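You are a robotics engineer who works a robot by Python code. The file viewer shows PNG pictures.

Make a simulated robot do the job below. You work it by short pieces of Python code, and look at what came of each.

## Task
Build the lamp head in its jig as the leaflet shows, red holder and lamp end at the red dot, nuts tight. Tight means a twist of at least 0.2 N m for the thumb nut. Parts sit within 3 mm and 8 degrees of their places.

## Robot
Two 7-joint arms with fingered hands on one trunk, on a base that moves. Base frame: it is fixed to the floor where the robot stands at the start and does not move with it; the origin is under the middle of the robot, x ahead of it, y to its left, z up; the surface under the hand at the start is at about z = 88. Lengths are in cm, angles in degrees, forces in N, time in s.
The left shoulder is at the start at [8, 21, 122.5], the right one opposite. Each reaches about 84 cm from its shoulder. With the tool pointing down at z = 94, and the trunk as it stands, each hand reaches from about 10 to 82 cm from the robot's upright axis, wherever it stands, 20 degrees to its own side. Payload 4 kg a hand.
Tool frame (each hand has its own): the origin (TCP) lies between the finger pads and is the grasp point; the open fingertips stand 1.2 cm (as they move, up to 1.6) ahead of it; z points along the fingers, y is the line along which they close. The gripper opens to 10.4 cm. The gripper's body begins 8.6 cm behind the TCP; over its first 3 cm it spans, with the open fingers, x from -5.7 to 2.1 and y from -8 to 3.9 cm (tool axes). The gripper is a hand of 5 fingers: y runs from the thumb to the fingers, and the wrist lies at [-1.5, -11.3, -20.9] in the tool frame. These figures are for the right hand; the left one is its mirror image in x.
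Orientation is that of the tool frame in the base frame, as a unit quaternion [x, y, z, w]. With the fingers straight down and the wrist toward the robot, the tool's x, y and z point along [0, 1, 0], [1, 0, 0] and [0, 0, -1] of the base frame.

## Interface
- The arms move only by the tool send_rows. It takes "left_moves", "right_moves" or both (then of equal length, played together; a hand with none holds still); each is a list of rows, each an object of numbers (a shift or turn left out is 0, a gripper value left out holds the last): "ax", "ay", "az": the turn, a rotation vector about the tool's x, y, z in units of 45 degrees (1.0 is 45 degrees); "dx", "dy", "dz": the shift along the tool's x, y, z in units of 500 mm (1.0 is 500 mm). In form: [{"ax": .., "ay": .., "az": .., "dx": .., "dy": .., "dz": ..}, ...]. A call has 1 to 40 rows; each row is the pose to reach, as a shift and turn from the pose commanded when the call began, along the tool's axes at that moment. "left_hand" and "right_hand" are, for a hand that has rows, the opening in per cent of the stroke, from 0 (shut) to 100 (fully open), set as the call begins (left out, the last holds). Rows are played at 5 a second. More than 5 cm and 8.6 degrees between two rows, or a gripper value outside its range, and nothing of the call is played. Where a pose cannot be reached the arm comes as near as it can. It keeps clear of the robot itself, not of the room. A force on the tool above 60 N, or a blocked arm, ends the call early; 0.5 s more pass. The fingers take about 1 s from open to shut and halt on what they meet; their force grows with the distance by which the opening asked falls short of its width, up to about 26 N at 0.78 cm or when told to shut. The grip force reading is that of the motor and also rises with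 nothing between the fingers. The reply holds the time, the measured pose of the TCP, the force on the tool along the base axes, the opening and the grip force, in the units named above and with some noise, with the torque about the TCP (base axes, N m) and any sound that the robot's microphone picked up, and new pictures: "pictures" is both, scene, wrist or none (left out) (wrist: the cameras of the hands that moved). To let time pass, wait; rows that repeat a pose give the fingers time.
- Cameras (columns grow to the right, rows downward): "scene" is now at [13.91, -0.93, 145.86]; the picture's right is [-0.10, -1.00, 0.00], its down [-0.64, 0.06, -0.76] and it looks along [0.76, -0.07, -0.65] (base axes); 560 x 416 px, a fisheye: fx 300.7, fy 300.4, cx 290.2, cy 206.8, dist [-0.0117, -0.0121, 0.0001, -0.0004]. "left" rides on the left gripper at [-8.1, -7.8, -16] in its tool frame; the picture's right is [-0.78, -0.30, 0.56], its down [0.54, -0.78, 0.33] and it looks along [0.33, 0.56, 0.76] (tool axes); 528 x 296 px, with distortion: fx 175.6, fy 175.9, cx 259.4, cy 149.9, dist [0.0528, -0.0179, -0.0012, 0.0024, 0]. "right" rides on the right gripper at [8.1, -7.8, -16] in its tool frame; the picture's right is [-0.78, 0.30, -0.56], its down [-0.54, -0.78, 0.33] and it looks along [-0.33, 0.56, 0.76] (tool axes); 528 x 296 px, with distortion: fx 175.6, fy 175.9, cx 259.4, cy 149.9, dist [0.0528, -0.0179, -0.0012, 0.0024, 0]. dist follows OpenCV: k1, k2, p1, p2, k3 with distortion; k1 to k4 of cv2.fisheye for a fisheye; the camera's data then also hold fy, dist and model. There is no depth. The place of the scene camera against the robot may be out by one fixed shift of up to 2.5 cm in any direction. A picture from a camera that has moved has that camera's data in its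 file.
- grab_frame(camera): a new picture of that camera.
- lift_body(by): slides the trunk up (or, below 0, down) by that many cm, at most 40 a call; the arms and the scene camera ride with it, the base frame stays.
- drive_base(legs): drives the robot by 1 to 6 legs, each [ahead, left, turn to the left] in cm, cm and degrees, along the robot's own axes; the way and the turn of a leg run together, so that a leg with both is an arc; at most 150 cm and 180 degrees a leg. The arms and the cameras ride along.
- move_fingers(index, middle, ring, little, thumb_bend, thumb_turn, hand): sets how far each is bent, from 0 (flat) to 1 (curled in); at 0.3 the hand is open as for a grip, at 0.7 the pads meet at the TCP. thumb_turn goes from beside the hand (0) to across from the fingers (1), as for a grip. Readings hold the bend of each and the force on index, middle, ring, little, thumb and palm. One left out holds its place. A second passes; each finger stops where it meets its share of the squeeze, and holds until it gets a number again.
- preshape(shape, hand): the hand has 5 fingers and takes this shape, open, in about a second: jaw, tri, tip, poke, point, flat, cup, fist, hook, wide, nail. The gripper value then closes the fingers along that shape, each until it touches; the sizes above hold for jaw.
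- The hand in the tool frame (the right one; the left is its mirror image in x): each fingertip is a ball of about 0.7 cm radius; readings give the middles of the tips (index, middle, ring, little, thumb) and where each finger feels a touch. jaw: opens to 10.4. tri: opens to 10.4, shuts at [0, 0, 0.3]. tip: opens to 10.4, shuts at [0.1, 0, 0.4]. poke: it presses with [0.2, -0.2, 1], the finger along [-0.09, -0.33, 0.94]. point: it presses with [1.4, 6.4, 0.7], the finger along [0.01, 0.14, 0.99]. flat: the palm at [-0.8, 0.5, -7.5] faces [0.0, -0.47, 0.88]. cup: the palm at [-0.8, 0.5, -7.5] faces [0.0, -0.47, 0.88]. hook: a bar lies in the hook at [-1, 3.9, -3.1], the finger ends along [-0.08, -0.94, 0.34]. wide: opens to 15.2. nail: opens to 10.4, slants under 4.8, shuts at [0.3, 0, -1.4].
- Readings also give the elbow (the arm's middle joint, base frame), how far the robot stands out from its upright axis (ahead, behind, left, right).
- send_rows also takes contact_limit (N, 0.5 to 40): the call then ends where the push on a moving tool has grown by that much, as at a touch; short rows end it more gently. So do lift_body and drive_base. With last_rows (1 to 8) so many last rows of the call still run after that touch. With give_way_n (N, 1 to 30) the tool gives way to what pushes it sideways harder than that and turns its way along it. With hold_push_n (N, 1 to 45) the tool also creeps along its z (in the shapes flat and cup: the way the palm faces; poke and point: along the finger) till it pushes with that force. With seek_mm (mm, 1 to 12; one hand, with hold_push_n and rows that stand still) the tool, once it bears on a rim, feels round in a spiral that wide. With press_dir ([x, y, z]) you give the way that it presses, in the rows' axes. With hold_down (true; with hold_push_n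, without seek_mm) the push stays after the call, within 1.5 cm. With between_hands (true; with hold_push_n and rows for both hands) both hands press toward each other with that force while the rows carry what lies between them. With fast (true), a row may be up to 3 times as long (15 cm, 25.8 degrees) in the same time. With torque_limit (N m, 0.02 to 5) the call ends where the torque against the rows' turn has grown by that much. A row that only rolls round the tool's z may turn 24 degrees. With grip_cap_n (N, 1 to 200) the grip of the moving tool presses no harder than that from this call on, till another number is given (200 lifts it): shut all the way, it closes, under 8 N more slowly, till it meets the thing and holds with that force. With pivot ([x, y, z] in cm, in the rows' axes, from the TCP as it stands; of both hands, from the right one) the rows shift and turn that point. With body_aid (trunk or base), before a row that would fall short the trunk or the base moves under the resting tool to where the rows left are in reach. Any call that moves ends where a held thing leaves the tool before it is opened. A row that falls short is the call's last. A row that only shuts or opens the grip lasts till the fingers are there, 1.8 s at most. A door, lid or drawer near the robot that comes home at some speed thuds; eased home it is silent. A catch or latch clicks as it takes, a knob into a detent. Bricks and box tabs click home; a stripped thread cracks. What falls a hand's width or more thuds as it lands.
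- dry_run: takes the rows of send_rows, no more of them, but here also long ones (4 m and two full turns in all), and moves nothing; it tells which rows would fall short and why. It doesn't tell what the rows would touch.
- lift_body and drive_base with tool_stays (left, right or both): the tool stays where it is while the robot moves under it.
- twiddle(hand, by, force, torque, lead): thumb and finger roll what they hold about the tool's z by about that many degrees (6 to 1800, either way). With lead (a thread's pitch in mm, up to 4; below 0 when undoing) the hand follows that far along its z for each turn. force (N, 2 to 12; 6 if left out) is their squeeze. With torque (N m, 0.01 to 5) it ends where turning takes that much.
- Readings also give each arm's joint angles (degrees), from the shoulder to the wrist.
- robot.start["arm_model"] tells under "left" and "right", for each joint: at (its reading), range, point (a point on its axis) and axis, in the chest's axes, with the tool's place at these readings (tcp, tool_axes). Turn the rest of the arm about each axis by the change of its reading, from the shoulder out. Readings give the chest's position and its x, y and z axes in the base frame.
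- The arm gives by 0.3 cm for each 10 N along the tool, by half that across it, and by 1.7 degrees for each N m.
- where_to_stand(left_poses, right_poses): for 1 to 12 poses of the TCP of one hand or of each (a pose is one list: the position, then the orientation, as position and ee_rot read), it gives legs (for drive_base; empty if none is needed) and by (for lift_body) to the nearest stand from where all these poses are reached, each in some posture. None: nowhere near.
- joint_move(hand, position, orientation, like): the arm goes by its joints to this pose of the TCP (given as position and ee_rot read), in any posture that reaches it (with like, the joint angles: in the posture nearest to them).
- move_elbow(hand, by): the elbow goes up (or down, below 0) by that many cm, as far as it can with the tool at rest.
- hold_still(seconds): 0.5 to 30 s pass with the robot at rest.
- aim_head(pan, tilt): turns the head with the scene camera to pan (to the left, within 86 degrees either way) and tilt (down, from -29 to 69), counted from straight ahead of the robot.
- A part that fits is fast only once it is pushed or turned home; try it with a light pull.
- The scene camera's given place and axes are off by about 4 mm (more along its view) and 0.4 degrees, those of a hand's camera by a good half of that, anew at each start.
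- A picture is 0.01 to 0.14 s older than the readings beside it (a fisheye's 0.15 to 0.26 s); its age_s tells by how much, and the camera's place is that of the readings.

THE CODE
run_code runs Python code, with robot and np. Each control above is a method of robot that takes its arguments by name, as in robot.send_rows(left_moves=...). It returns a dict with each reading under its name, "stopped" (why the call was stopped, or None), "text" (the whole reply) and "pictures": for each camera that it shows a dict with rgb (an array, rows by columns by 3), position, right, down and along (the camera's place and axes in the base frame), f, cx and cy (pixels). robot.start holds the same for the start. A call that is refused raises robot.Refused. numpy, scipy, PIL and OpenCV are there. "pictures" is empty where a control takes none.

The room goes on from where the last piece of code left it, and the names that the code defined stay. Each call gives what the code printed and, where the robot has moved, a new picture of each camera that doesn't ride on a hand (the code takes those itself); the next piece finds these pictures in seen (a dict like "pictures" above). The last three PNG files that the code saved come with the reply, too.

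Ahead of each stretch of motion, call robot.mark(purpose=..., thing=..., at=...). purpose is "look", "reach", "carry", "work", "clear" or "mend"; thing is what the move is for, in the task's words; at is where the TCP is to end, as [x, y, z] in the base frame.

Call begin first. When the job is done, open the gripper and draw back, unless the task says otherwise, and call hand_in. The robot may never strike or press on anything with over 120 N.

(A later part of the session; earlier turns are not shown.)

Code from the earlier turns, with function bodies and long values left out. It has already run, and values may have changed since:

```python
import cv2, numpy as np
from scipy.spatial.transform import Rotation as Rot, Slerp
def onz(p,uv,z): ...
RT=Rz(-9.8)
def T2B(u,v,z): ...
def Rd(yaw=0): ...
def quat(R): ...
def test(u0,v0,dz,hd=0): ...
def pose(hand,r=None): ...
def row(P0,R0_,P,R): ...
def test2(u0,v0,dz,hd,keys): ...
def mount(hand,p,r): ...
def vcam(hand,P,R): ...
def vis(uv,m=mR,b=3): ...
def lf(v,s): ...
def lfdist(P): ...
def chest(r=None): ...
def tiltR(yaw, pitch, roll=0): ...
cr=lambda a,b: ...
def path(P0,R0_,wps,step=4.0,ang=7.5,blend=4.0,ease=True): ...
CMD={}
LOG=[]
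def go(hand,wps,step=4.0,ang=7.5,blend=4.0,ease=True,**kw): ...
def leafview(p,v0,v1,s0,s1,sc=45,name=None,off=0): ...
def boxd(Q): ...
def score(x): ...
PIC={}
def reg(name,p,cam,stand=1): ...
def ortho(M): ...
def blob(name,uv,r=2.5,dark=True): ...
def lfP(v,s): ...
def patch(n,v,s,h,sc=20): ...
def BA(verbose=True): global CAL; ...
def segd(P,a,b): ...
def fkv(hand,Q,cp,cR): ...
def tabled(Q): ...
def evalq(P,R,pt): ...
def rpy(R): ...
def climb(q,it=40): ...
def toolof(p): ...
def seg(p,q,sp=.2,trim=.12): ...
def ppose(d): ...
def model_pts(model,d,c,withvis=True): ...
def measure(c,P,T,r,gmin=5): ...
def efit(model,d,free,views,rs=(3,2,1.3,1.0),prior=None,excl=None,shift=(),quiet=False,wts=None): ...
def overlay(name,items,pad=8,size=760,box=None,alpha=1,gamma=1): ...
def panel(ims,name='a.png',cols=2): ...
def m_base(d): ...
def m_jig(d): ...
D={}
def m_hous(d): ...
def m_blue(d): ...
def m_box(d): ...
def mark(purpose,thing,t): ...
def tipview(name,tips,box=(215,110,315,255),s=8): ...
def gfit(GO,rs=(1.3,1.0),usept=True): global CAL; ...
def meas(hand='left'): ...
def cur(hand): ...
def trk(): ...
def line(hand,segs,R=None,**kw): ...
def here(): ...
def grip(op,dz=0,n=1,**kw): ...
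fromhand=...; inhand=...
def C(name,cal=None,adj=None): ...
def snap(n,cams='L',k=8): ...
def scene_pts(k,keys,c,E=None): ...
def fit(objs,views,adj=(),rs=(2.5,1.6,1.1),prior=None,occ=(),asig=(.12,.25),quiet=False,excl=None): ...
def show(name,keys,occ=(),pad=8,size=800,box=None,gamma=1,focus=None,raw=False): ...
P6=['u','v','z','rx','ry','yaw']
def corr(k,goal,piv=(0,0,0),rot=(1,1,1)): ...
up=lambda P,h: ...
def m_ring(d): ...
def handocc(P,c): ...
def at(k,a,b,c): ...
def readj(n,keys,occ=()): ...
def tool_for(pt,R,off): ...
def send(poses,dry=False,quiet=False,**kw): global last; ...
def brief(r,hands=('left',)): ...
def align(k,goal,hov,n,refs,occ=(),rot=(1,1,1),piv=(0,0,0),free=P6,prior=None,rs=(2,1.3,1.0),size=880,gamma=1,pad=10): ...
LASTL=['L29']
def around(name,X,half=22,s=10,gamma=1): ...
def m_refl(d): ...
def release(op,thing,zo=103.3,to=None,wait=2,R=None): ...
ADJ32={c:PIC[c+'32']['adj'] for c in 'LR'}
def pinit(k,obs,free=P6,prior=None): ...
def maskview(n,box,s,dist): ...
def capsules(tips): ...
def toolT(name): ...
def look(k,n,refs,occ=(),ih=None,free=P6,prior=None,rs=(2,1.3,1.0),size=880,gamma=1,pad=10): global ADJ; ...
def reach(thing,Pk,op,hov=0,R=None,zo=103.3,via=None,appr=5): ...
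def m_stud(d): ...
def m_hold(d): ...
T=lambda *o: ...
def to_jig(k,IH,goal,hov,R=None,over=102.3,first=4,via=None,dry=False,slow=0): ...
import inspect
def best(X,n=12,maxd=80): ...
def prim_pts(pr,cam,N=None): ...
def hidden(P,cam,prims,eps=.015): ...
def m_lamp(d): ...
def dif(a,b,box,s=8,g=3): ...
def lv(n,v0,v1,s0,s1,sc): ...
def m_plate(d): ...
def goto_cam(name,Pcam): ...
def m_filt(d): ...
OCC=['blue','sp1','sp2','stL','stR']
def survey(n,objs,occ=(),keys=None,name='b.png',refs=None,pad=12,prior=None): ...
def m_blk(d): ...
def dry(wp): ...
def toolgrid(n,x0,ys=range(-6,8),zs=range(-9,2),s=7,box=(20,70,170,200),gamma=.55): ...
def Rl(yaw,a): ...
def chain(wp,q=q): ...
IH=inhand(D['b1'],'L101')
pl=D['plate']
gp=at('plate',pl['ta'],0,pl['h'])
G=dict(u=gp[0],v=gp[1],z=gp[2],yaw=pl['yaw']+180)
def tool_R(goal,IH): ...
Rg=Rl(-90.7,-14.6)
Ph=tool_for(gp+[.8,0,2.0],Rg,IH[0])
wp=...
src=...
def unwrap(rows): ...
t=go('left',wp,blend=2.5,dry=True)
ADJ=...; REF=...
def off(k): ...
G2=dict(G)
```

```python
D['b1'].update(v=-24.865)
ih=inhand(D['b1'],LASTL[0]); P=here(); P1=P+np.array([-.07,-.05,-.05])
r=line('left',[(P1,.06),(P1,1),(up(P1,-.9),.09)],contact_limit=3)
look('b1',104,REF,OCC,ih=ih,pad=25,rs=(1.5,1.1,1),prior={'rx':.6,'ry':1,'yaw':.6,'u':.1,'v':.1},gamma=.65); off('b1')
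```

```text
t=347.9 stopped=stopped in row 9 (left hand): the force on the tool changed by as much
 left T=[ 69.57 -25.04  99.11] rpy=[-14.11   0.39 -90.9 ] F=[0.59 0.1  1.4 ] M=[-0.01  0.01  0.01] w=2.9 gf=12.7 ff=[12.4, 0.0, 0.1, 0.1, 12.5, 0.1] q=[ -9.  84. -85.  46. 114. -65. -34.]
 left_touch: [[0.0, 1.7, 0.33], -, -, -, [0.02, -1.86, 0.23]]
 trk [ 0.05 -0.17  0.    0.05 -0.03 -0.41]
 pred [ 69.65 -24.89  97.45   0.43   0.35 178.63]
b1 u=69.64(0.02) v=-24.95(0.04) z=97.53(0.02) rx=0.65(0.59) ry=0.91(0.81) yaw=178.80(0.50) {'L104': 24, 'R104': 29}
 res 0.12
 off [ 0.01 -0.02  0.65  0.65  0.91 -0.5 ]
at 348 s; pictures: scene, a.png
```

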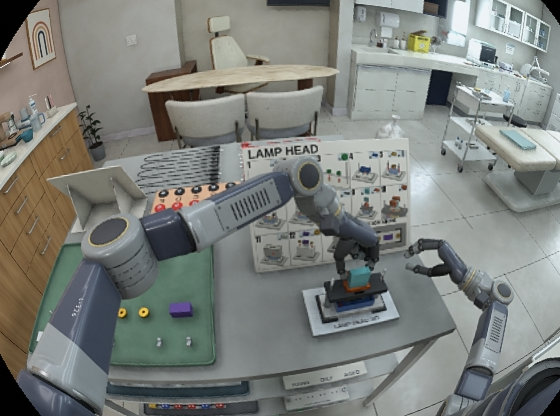

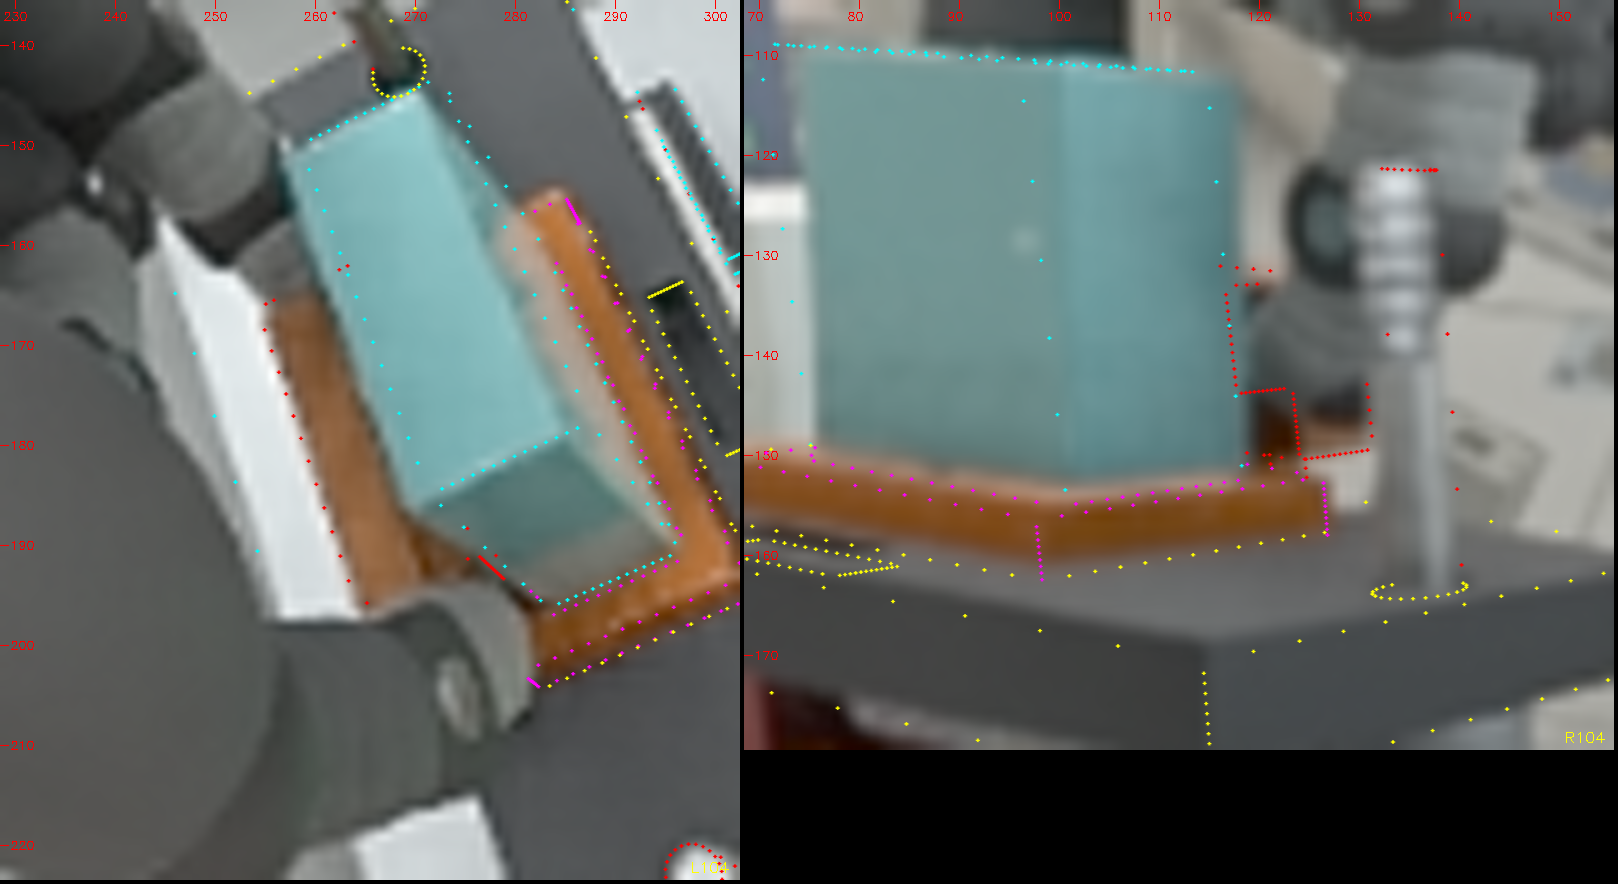

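```python
V=['L104','R104']; SAVE={k:dict(D[k]) for k in ['plate','filt','guide']}
for c in 'LR': PIC[c+'104']['adj']=PIC[c+'103']['adj'].copy()
def rock(a,piv=np.array([67.75+.7,-24.9,95.76])):
    Rr=Rot.from_euler('y',a,degrees=True).as_matrix()
    for k in SAVE:
        o,R=ppose(SAVE[k]); o=piv+Rr@(o-piv); e=Rot.from_matrix(Rr@R).as_euler('xyz',degrees=True); D[k].update(u=o[0],v=o[1],z=o[2],rx=e[0],ry=e[1],yaw=e[2])
rock(4)
fit({'jig':[],'base':[],'plate':P6,'filt':P6,'guide':P6},V,adj=V,occ=OCC+['b1'],rs=(3,2,1.3,1),prior={'rx':1.5,'ry':2,'yaw':1,'u':.15,'v':.15,'z':.15})
D['b1']=fromhand(D['b1'],ih,'L104'); print([round(D['b1'][p],2) for p in P6])
fit({'b1':P6},V,occ=REF+OCC,rs=(1.5,1,1),prior={'rx':.6,'ry':2,'yaw':.6,'u':.1,'v':.1})
panel([show(n,['b1','guide','plate','filt'],occ=OCC,pad=6,focus=['plate','guide'],size=950,gamma=.65) for n in V])
o,R=ppose(D['plate']); ob,Rb=ppose(D['b1']); print('tab tip in plate frame',R.T@(ob+Rb@np.array([0,0,-D['b1']['tab']])-o),D['plate']['h'])
```

```text
plate u=67.73(0.01) v=-24.96(0.01) z=95.84(0.01) rx=-0.02(0.14) ry=3.86(0.31) yaw=-0.79(0.10) {'L104': 170, 'R104': 169}
filt u=67.78(0.02) v=-24.97(0.02) z=96.67(0.02) rx=0.34(0.56) ry=3.89(0.91) yaw=-0.97(0.33) {'L104': 71, 'R104': 65}
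guide u=67.79(0.02) v=-25.01(0.02) z=97.34(0.02) rx=0.12(0.29) ry=3.11(0.25) yaw=-1.13(0.32) {'L104': 100, 'R104': 41}
 adj {'L104': array([-0.06, -0.2 , -0.25, -0.55, -0.02,  0.11]), 'R104': array([-0.08,  0.12,  0.05, -0.1 , -0.08, -0.06])}
 res 0.15
[np.float64(69.69), np.float64(-24.91), np.float64(97.55), np.float64(0.22), np.float64(0.08), np.float64(178.75)]
b1 u=69.70(0.03) v=-24.94(0.04) z=97.56(0.02) rx=0.29(0.55) ry=0.99(1.10) yaw=178.89(0.44) {'L104': 18, 'R104': 26}
 res 0.06
tab tip in plate frame [1.91 0.05 1.21] 1.1270579359854371
at 348 s; pictures: a.png
```

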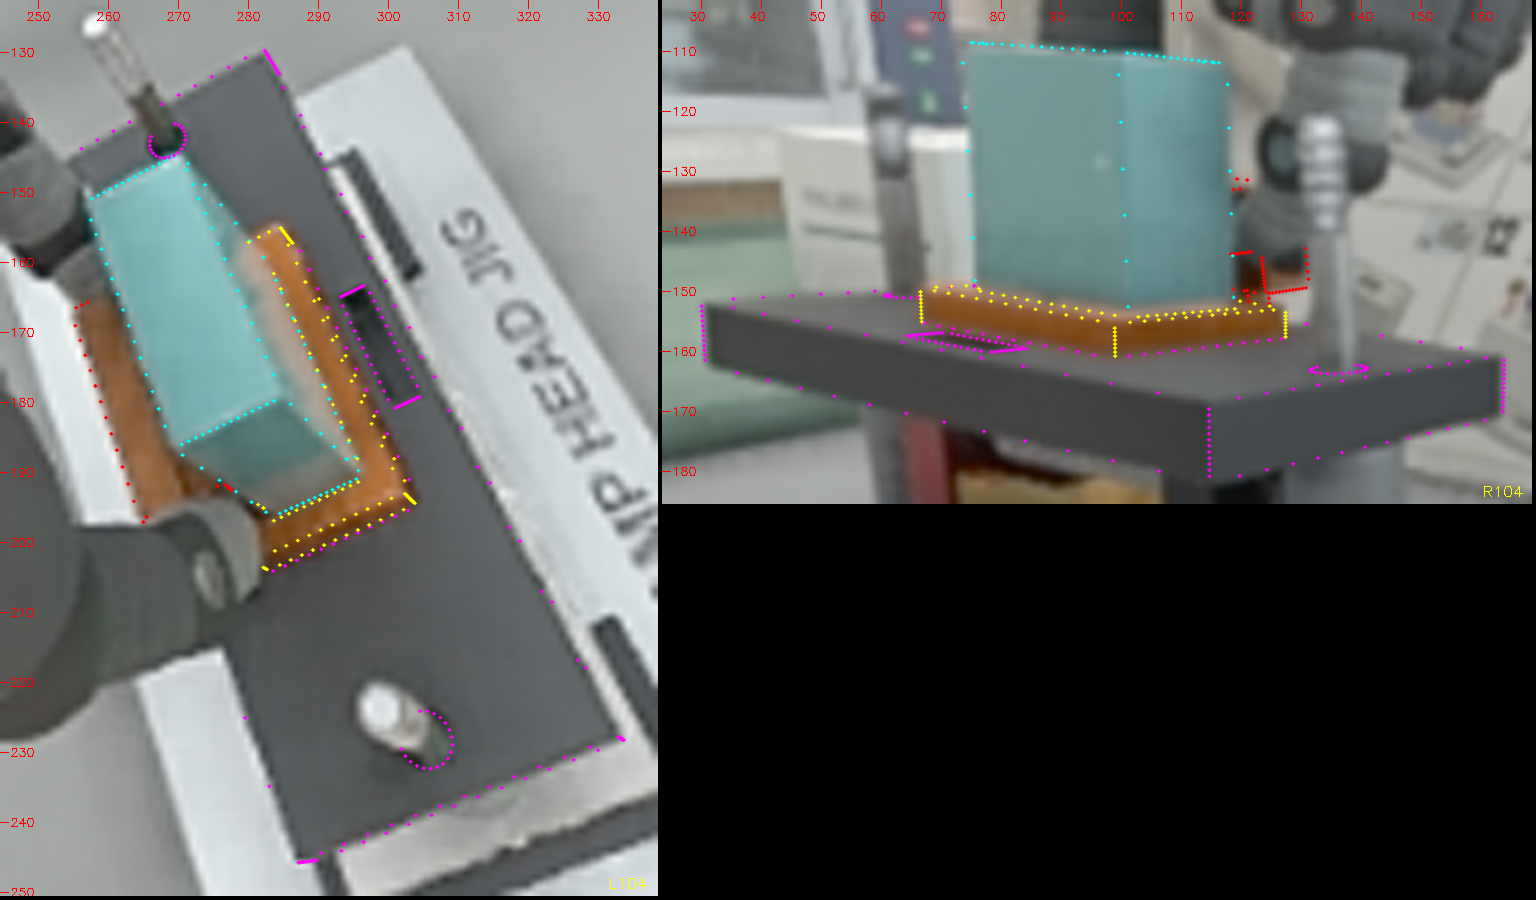

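```python
mark('mend','copper block',here())
ih=inhand(D['b1'],'L104'); LASTL[0]='L104'
def look2(k,n,ih,a0=None,show_=True):
    """refit plate group (may rock) and held block"""
    global ADJ
    prev=LASTL[0][1:]; snap(n,'LR',10); V=[f'L{n}',f'R{n}']
    for c in 'LR': PIC[f'{c}{n}']['adj']=PIC[c+prev]['adj'].copy()
    D[k]=fromhand(D[k],ih,V[0]); others=[j for j in ('b1','b2') if j!=k and abs(D[j]['v']+25)<5]
    fit({'jig':[],'base':[],'plate':P6,'filt':P6,'guide':P6},V,adj=V,occ=OCC+[k]+others,rs=(4,3,2,1.3,1),prior={'rx':1,'ry':3,'yaw':1,'u':.15,'v':.15,'z':.15})
    LASTL[0]=V[0]; D[k]=fromhand(D[k],ih,V[0]); print(' pred',[round(float(D[k][p]),2) for p in P6])
    for c in 'LR': PIC[f'{c}{n}']['hand']=(*toolT(V[0]),PIC[V[0]]['hand'][2])
    fit({k:P6},V,occ=REF+OCC+others,rs=(1.5,1,1),prior={'rx':.6,'ry':2,'yaw':.6,'u':.1,'v':.1})
    panel([show(x,[k,'guide','plate','filt'],occ=OCC+others,pad=12,focus=[k,'guide','filt'],size=900,gamma=.65) for x in V])
    o,R=ppose(D['plate']); ob,Rb=ppose(D[k]); print('tab tip in plate frame',R.T@(ob+Rb@np.array([0,0,-D[k]['tab']])-o)-[0,0,D['plate']['h']])
P=here(); P1=P+np.array([-.1,-.04,.04])
r=line('left',[(P1,.04),(P1,1),(P1,1)],contact_limit=3)
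look2('b1',105,ih)
```

```text
t=349.1 stopped=no
 left T=[ 69.45 -25.12  99.2 ] rpy=[-14.16   0.22 -90.8 ] F=[-0.87 -0.25  0.2 ] M=[0.03 0.01 0.01] w=2.9 gf=13.2 ff=[12.6, 0.0, 0.0, 0.0, 12.2, 0.1] q=[ -9.  84. -85.  47. 114. -65. -33.]
 left_mean force: [-0.22, -0.18, -0.05] | left_touch: [[-0.04, 1.71, 0.4], -, -, -, [-0.13, -1.94, 0.28]]
 trk [ 0.03 -0.22  0.05 -0.11  0.03 -0.31]
plate u=67.72(0.01) v=-24.93(0.01) z=95.79(0.01) rx=-0.02(0.13) ry=-0.20(0.31) yaw=-0.68(0.09) {'L105': 170, 'R105': 177}
filt u=67.68(0.01) v=-24.95(0.02) z=96.70(0.02) rx=0.11(0.43) ry=-0.79(0.88) yaw=-1.63(0.28) {'L105': 78, 'R105': 66}
guide u=67.65(0.02) v=-24.98(0.02) z=97.28(0.02) rx=0.13(0.24) ry=-0.21(0.23) yaw=-1.12(0.31) {'L105': 97, 'R105': 60}
 adj {'L105': array([ 0.01, -0.22, -0.28, -0.63,  0.02,  0.19]), 'R105': array([-0.09,  0.13,  0.02, -0.02, -0.05, -0.08])}
 res 0.15
 pred [69.51, -24.97, 97.64, 0.35, 0.98, 178.93]
b1 u=69.49(0.02) v=-25.00(0.04) z=97.64(0.02) rx=0.20(0.57) ry=0.24(0.88) yaw=179.34(0.55) {'L105': 25, 'R105': 38}
 res 0.1
tab tip in plate frame [ 1.78 -0.05  0.08]
at 349 s; pictures: scene, a.png
```

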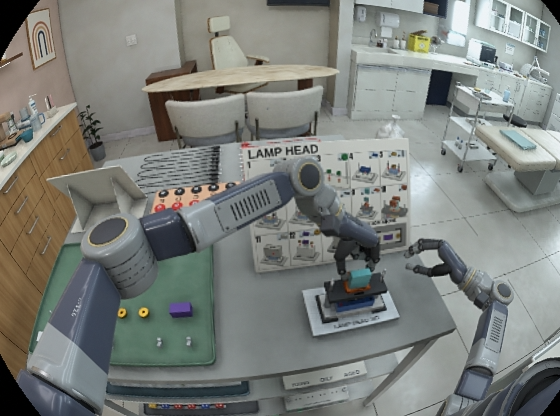

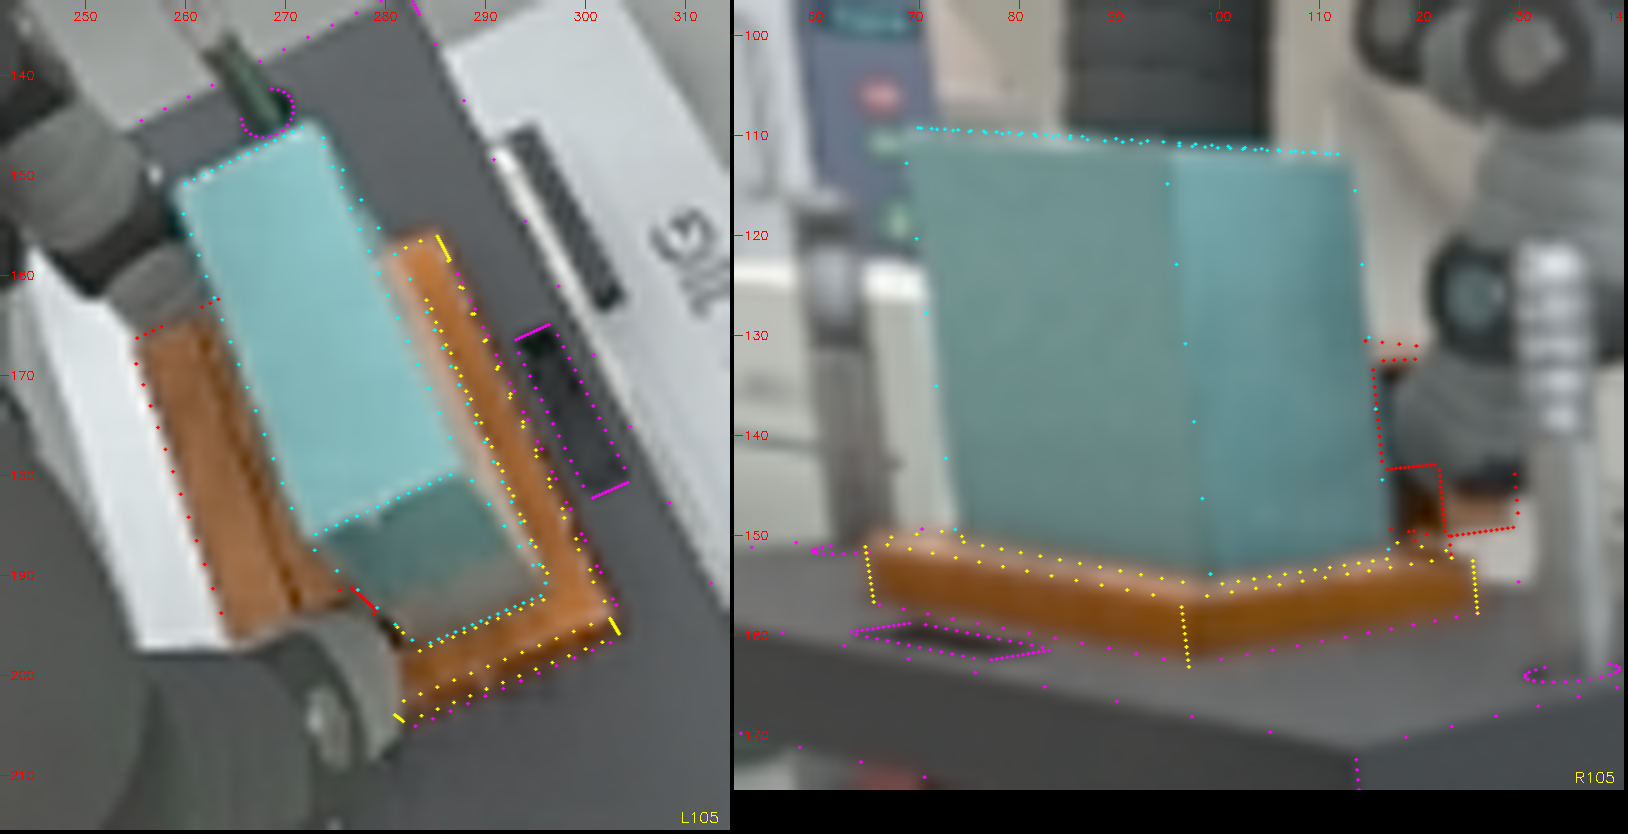

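```python
c=C('L101')
for uv in [(277.8,186),(283.3,200.3),(282,200.7)]: print(onz(c,uv,89.57))
d=dict(D['b1']); b102=fromhand(d,ih,'L102')
sv=dict(D['b1']); 
D['b1']=dict(sv,u=70.5,v=-25.08,z=99.13,rx=.6,ry=0,yaw=178.9)
ims=[show('L101',['b1'],box=(260,175,300,215),size=700,raw=True,gamma=.7),show('R102',['b1'],box=(110,112,145,147),size=700,raw=True,gamma=.45),show('R102',['b1'],occ=['guide'],box=(110,112,145,147),size=700,gamma=.45)]
D['b1']=sv
ims.append(show('R103',['b1'],box=(110,125,145,160),size=700,raw=True,gamma=.45))
panel(ims)
```

```text
[64.51 34.   89.57]
[64.48 31.94 89.57]
[64.3  31.96 89.57]
at 349 s; pictures: a.png
```

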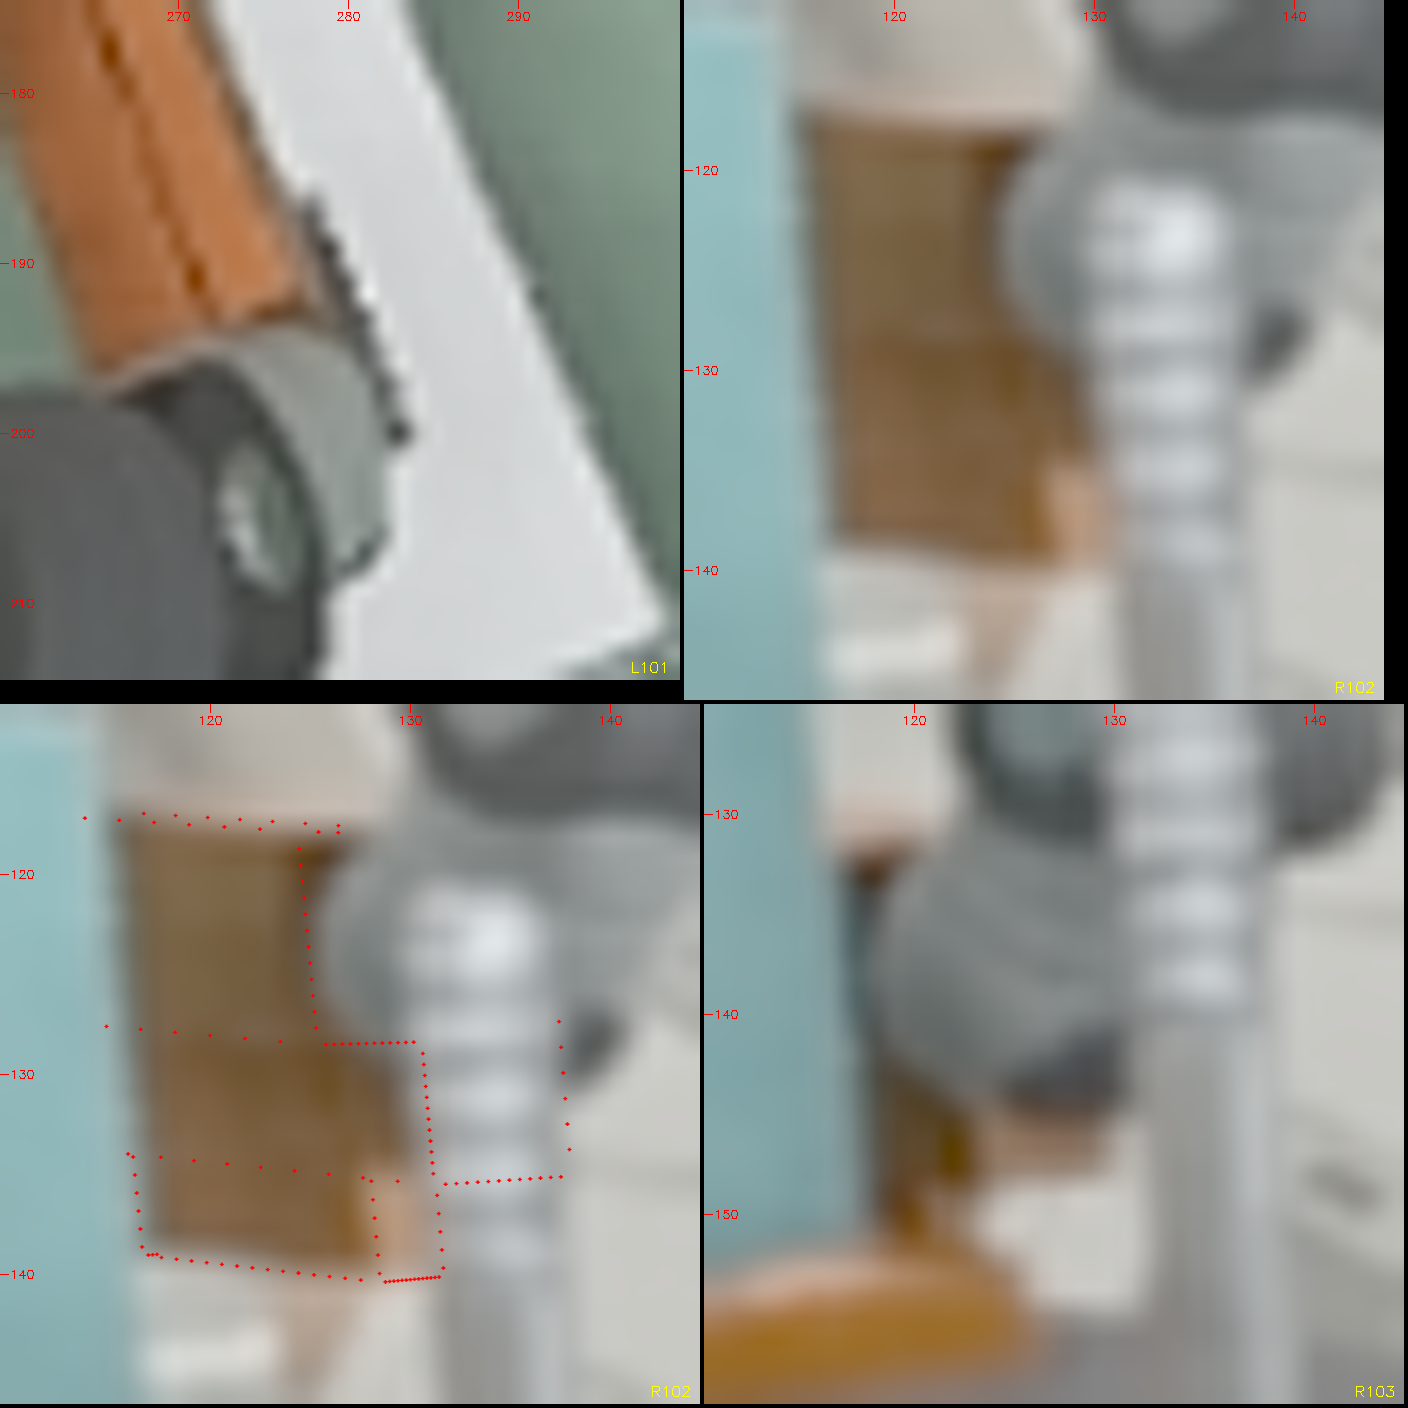

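```python
D['b1']['tab']=D['b2']['tab']=.64
ih=inhand(D['b1'],'L105'); P=here(); P1=P+np.array([.06,.045,0])
r=line('left',[(P1,.04),(P1,1),(up(P1,-.16),.04),(up(P1,-.16),1)],contact_limit=2)
look2('b1',106,ih)
```

```text
t=350.9 stopped=no
 left T=[ 69.57 -25.14  99.  ] rpy=[-14.24   0.28 -90.85] F=[ 1.57 -0.85 -0.1 ] M=[-0.02  0.03  0.  ] w=2.9 gf=13.1 ff=[12.9, 0.1, 0.0, 0.0, 12.1, 0.1] q=[ -8.  84. -85.  47. 114. -65. -34.]
 left_touch: [[-0.01, 1.8, 0.39], -, -, -, [-0.01, -1.83, 0.25]]
 trk [ 0.09 -0.28  0.01 -0.05  0.1  -0.36]
plate u=67.73(0.01) v=-24.86(0.01) z=95.78(0.01) rx=-0.07(0.13) ry=-0.02(0.31) yaw=-0.43(0.09) {'L106': 169, 'R106': 177}
filt u=67.68(0.02) v=-24.91(0.02) z=96.59(0.02) rx=-0.47(0.48) ry=2.30(0.76) yaw=-0.62(0.35) {'L106': 72, 'R106': 60}
guide u=67.67(0.02) v=-24.93(0.02) z=97.28(0.02) rx=0.05(0.23) ry=-0.15(0.23) yaw=-0.90(0.28) {'L106': 99, 'R106': 64}
 adj {'L106': array([ 0.06, -0.18, -0.33, -0.61, -0.  ,  0.1 ]), 'R106': array([-0.09,  0.11,  0.04, -0.13, -0.05, -0.06])}
 res 0.15
 pred [69.58, -24.95, 97.44, 0.19, 0.13, 179.37]
b1 u=69.51(0.03) v=-24.95(0.04) z=97.42(0.02) rx=0.20(0.58) ry=-0.98(1.08) yaw=179.58(0.50) {'L106': 26, 'R106': 33}
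 res 0.14
tab tip in plate frame [ 1.77 -0.09 -0.13]
at 351 s; pictures: scene, a.png
```

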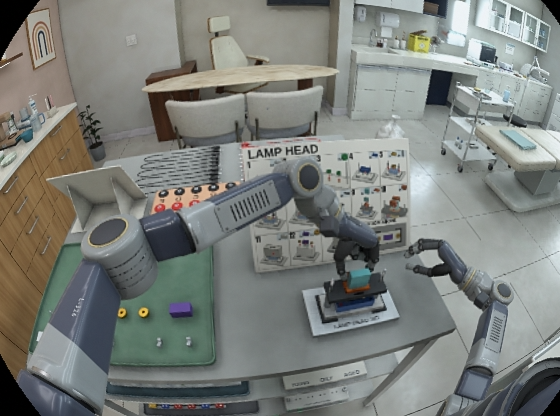

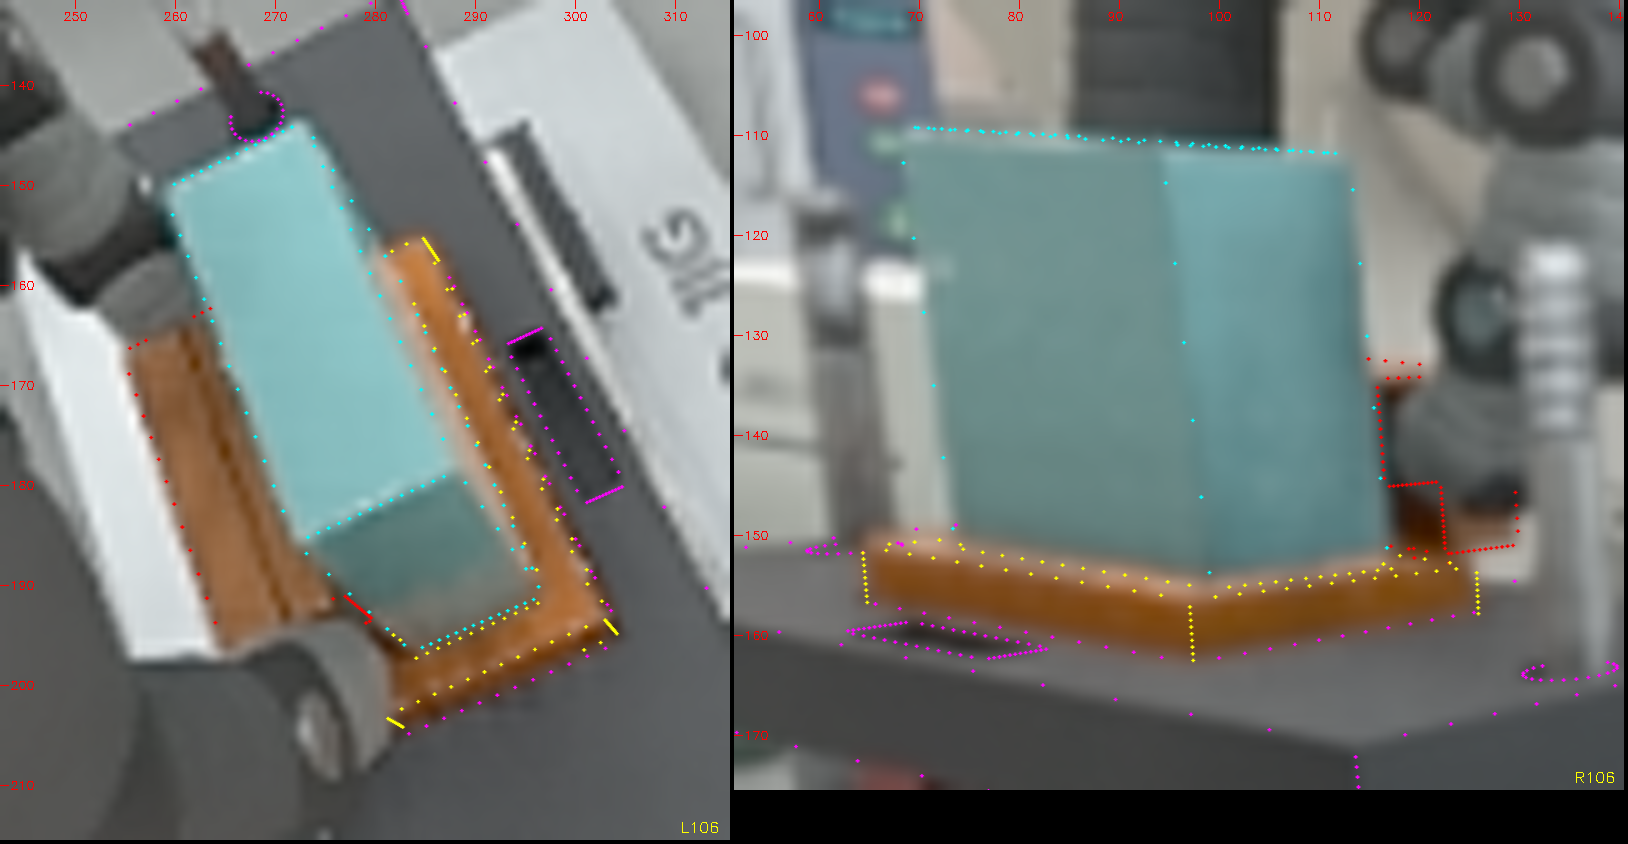

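```python
mark('work','copper block',up(here(),-.5))
ih=inhand(D['b1'],'L106'); P=here(); P1=P+np.array([.01,.01,-.45])
r=line('left',[(P1,.08),(P1,1)],contact_limit=2)
look2('b1',107,ih)
```

```text
t=353.0 stopped=stopped in row 7 (left hand): the force on the tool changed by as much
 left T=[ 69.46 -24.89  98.57] rpy=[-14.27   0.33 -90.84] F=[-0.01 -0.51 -0.4 ] M=[-0.05  0.01  0.01] w=2.9 gf=13.1 ff=[13.3, 0.0, 0.1, 0.0, 12.4, 0.0] q=[ -9.  83. -85.  47. 113. -65. -34.]
 left_touch: [[0.01, 1.73, 0.41], -, -, -, [-0.02, -1.9, 0.26]]
 trk [-0.03 -0.04  0.03 -0.01  0.13 -0.35]
plate u=67.74(0.01) v=-24.87(0.01) z=95.79(0.01) rx=-0.10(0.13) ry=0.21(0.31) yaw=-0.45(0.09) {'L107': 169, 'R107': 178}
filt u=67.69(0.02) v=-24.92(0.02) z=96.59(0.02) rx=-0.66(0.47) ry=2.66(0.79) yaw=-0.45(0.36) {'L107': 64, 'R107': 61}
guide u=67.68(0.02) v=-24.93(0.02) z=97.28(0.02) rx=0.11(0.24) ry=-0.02(0.23) yaw=-0.96(0.30) {'L107': 97, 'R107': 61}
 adj {'L107': array([-0.14, -0.37, -0.24, -0.6 ,  0.01,  0.18]), 'R107': array([-0.09,  0.08,  0.03, -0.18, -0.04, -0.06])}
 res 0.14
 pred [69.5, -24.96, 97.08, 0.14, -0.98, 179.52]
b1 u=69.50(0.03) v=-24.94(0.04) z=97.10(0.03) rx=0.03(0.56) ry=-1.64(1.17) yaw=179.80(0.53) {'L107': 29, 'R107': 23}
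 res 0.1
tab tip in plate frame [ 1.74 -0.05 -0.44]
at 353 s; pictures: scene, a.png
```

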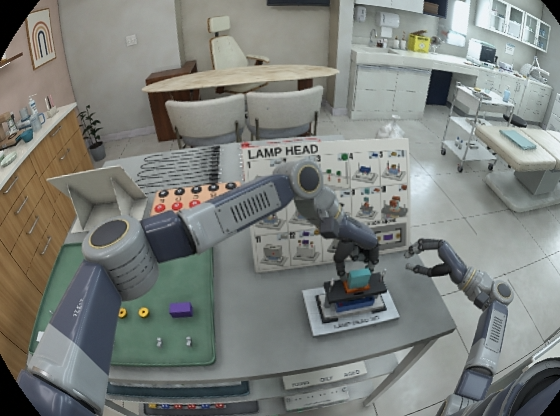

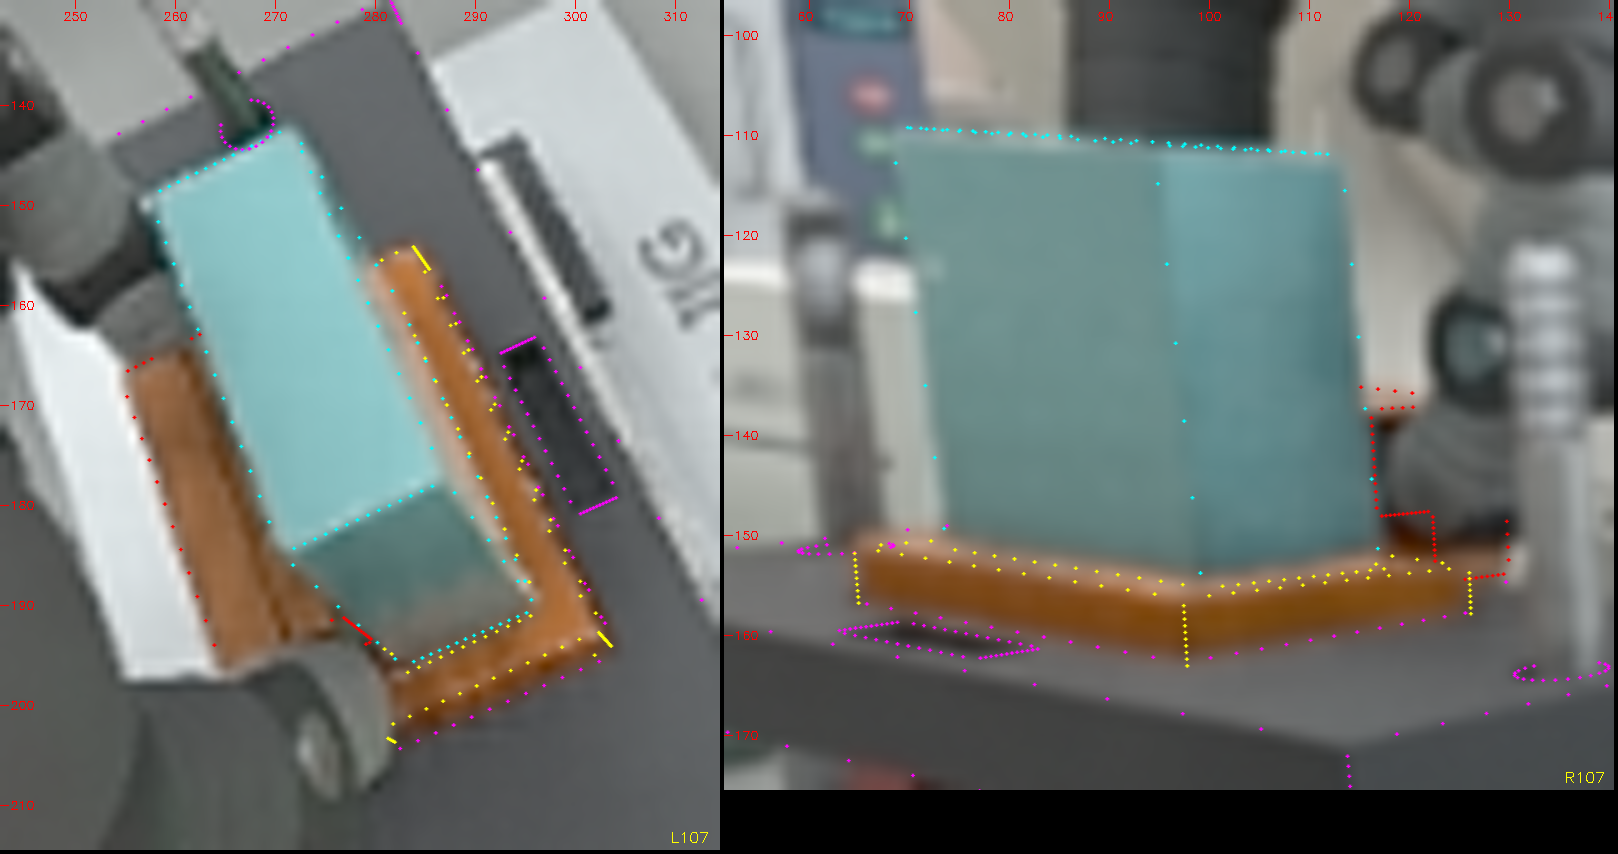

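```python
D['filt'].update(z=96.66,rx=0,ry=0)
ih=inhand(D['b1'],'L107'); P=here(); P1=P+np.array([.03,.01,-.15])
r=line('left',[(P1,.05),(P1,1)],contact_limit=2.5)
look2('b1',108,ih)
```

```text
t=354.5 stopped=stopped in row 5 (left hand): the force on the tool changed by as much
 left T=[ 69.45 -24.91  98.57] rpy=[-14.28   0.32 -90.83] F=[-0.55  0.82  0.5 ] M=[-0.02 -0.   -0.01] w=2.88 gf=12.5 ff=[13.6, 0.0, 0.1, 0.0, 12.6, 0.0] q=[ -9.  83. -85.  47. 113. -65. -34.]
 left_touch: [[0.04, 1.74, 0.53], -, -, -, [0.04, -1.89, 0.34]]
 trk [-0.07 -0.07  0.18 -0.02  0.14 -0.34]
plate u=67.72(0.01) v=-24.86(0.01) z=95.80(0.02) rx=-0.11(0.13) ry=0.11(0.32) yaw=-0.44(0.09) {'L108': 175, 'R108': 177}
filt u=67.66(0.02) v=-24.90(0.02) z=96.65(0.02) rx=-0.26(0.49) ry=1.83(0.83) yaw=-1.22(0.36) {'L108': 67, 'R108': 62}
guide u=67.66(0.02) v=-24.93(0.02) z=97.30(0.02) rx=0.11(0.25) ry=-0.18(0.23) yaw=-0.90(0.28) {'L108': 94, 'R108': 62}
 adj {'L108': array([-0.13, -0.38, -0.25, -0.61, -0.02,  0.2 ]), 'R108': array([-0.08,  0.06,  0.01, -0.17, -0.02, -0.1 ])}
 res 0.15
 pred [69.48, -24.95, 97.11, 0.05, -1.61, 179.8]
b1 u=69.48(0.03) v=-24.91(0.03) z=97.12(0.03) rx=-0.09(0.56) ry=-1.45(1.20) yaw=180.06(0.47) {'L108': 31, 'R108': 22}
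 res 0.09
tab tip in plate frame [ 1.75 -0.04 -0.45]
at 354 s; pictures: scene, a.png
```

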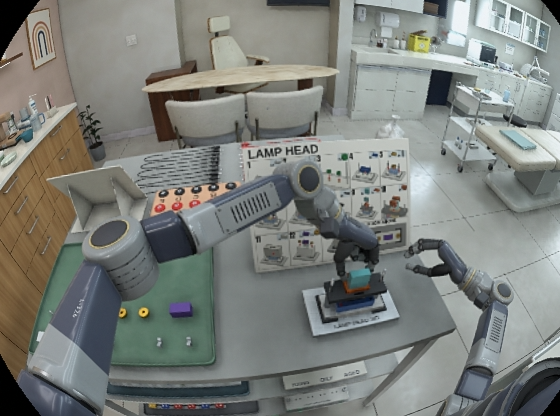

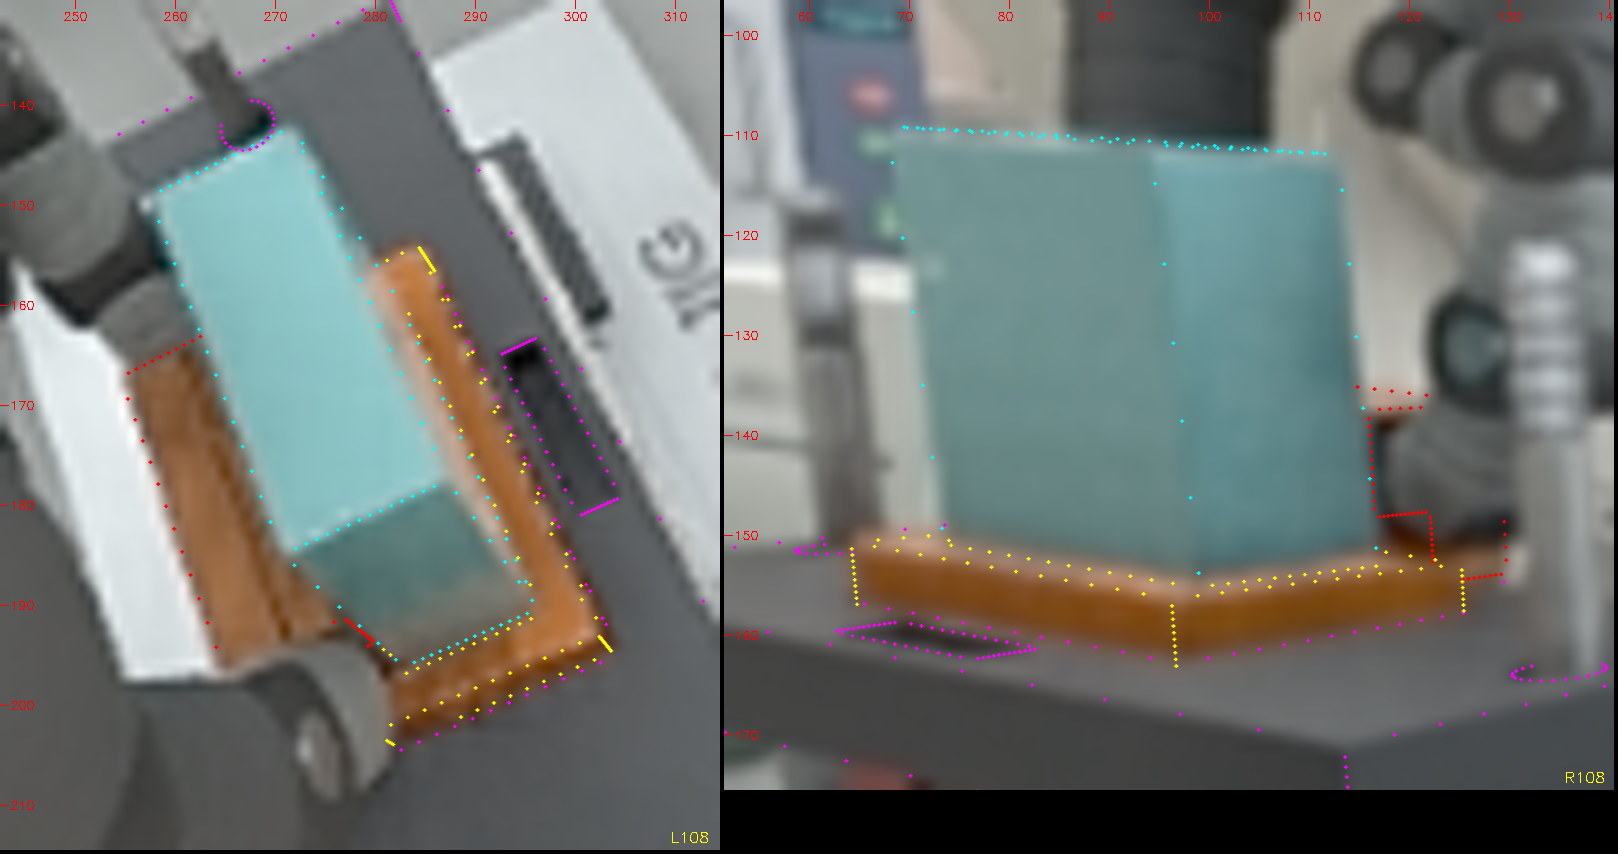

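```python
ims=[show(n,['b1'],box=(112,128,142,162),size=600,raw=True,gamma=.5) for n in ['R103','R106','R108']]
sv=dict(D['b1']); D['b1'].update(z=96.92,u=69.55)
ims.append(show('R108',['b1','plate'],occ=['guide','filt'],box=(112,128,142,162),size=600,gamma=.5)); D['b1']=sv
ims.append(show('R108',['b1','plate'],occ=['guide','filt'],box=(112,128,142,162),size=600,gamma=.5))
panel(ims,cols=3)
for r in LOG[-3:]: print(r['text'][:330],'\n')
```

```text
t: 350.9
left_position: [64.21, -36.36, 98.89]
left_ee_rot: [0.988, -0.091, -0.123, -0.014]
left_ft_force: [1.4, -1.1, -0.1]
left_ft_torque: [-0.02, 0.03, 0.0]
left_grip_width: 2.9
left_grip_force: 13.1
left_shape: tip
left_bend: [0.58, 1.0, 1.0, 1.0, 0.58, 1.0]
left_finger forces: [12.9, 0.1, 0.0, 0.0, 12.1, 0.1]
left_fingertip 

t: 353.0
left_position: [64.1, -36.35, 98.62]
left_ee_rot: [0.988, -0.091, -0.123, -0.014]
left_ft_force: [-0.1, -0.5, -0.4]
left_ft_torque: [-0.05, 0.02, 0.01]
left_grip_width: 2.9
left_grip_force: 13.1
left_shape: tip
left_bend: [0.58, 1.0, 1.0, 1.0, 0.58, 1.0]
left_finger forces: [13.3, 0.0, 0.1, 0.0, 12.4, 0.0]
left_fingerti 

t: 354.5
left_position: [64.09, -36.36, 98.62]
left_ee_rot: [0.988, -0.091, -0.123, -0.014]
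left_ft_force: [-0.4, 0.9, 0.5]
left_ft_torque: [-0.02, 0.0, -0.01]
left_grip_width: 2.88
left_grip_force: 12.5
left_shape: tip
left_bend: [0.58, 1.0, 1.0, 1.0, 0.58, 1.0]
left_finger forces: [13.6, 0.0, 0.1, 0.0, 12.6, 0.0]
left_fingerti
at 354 s; pictures: a.png
```

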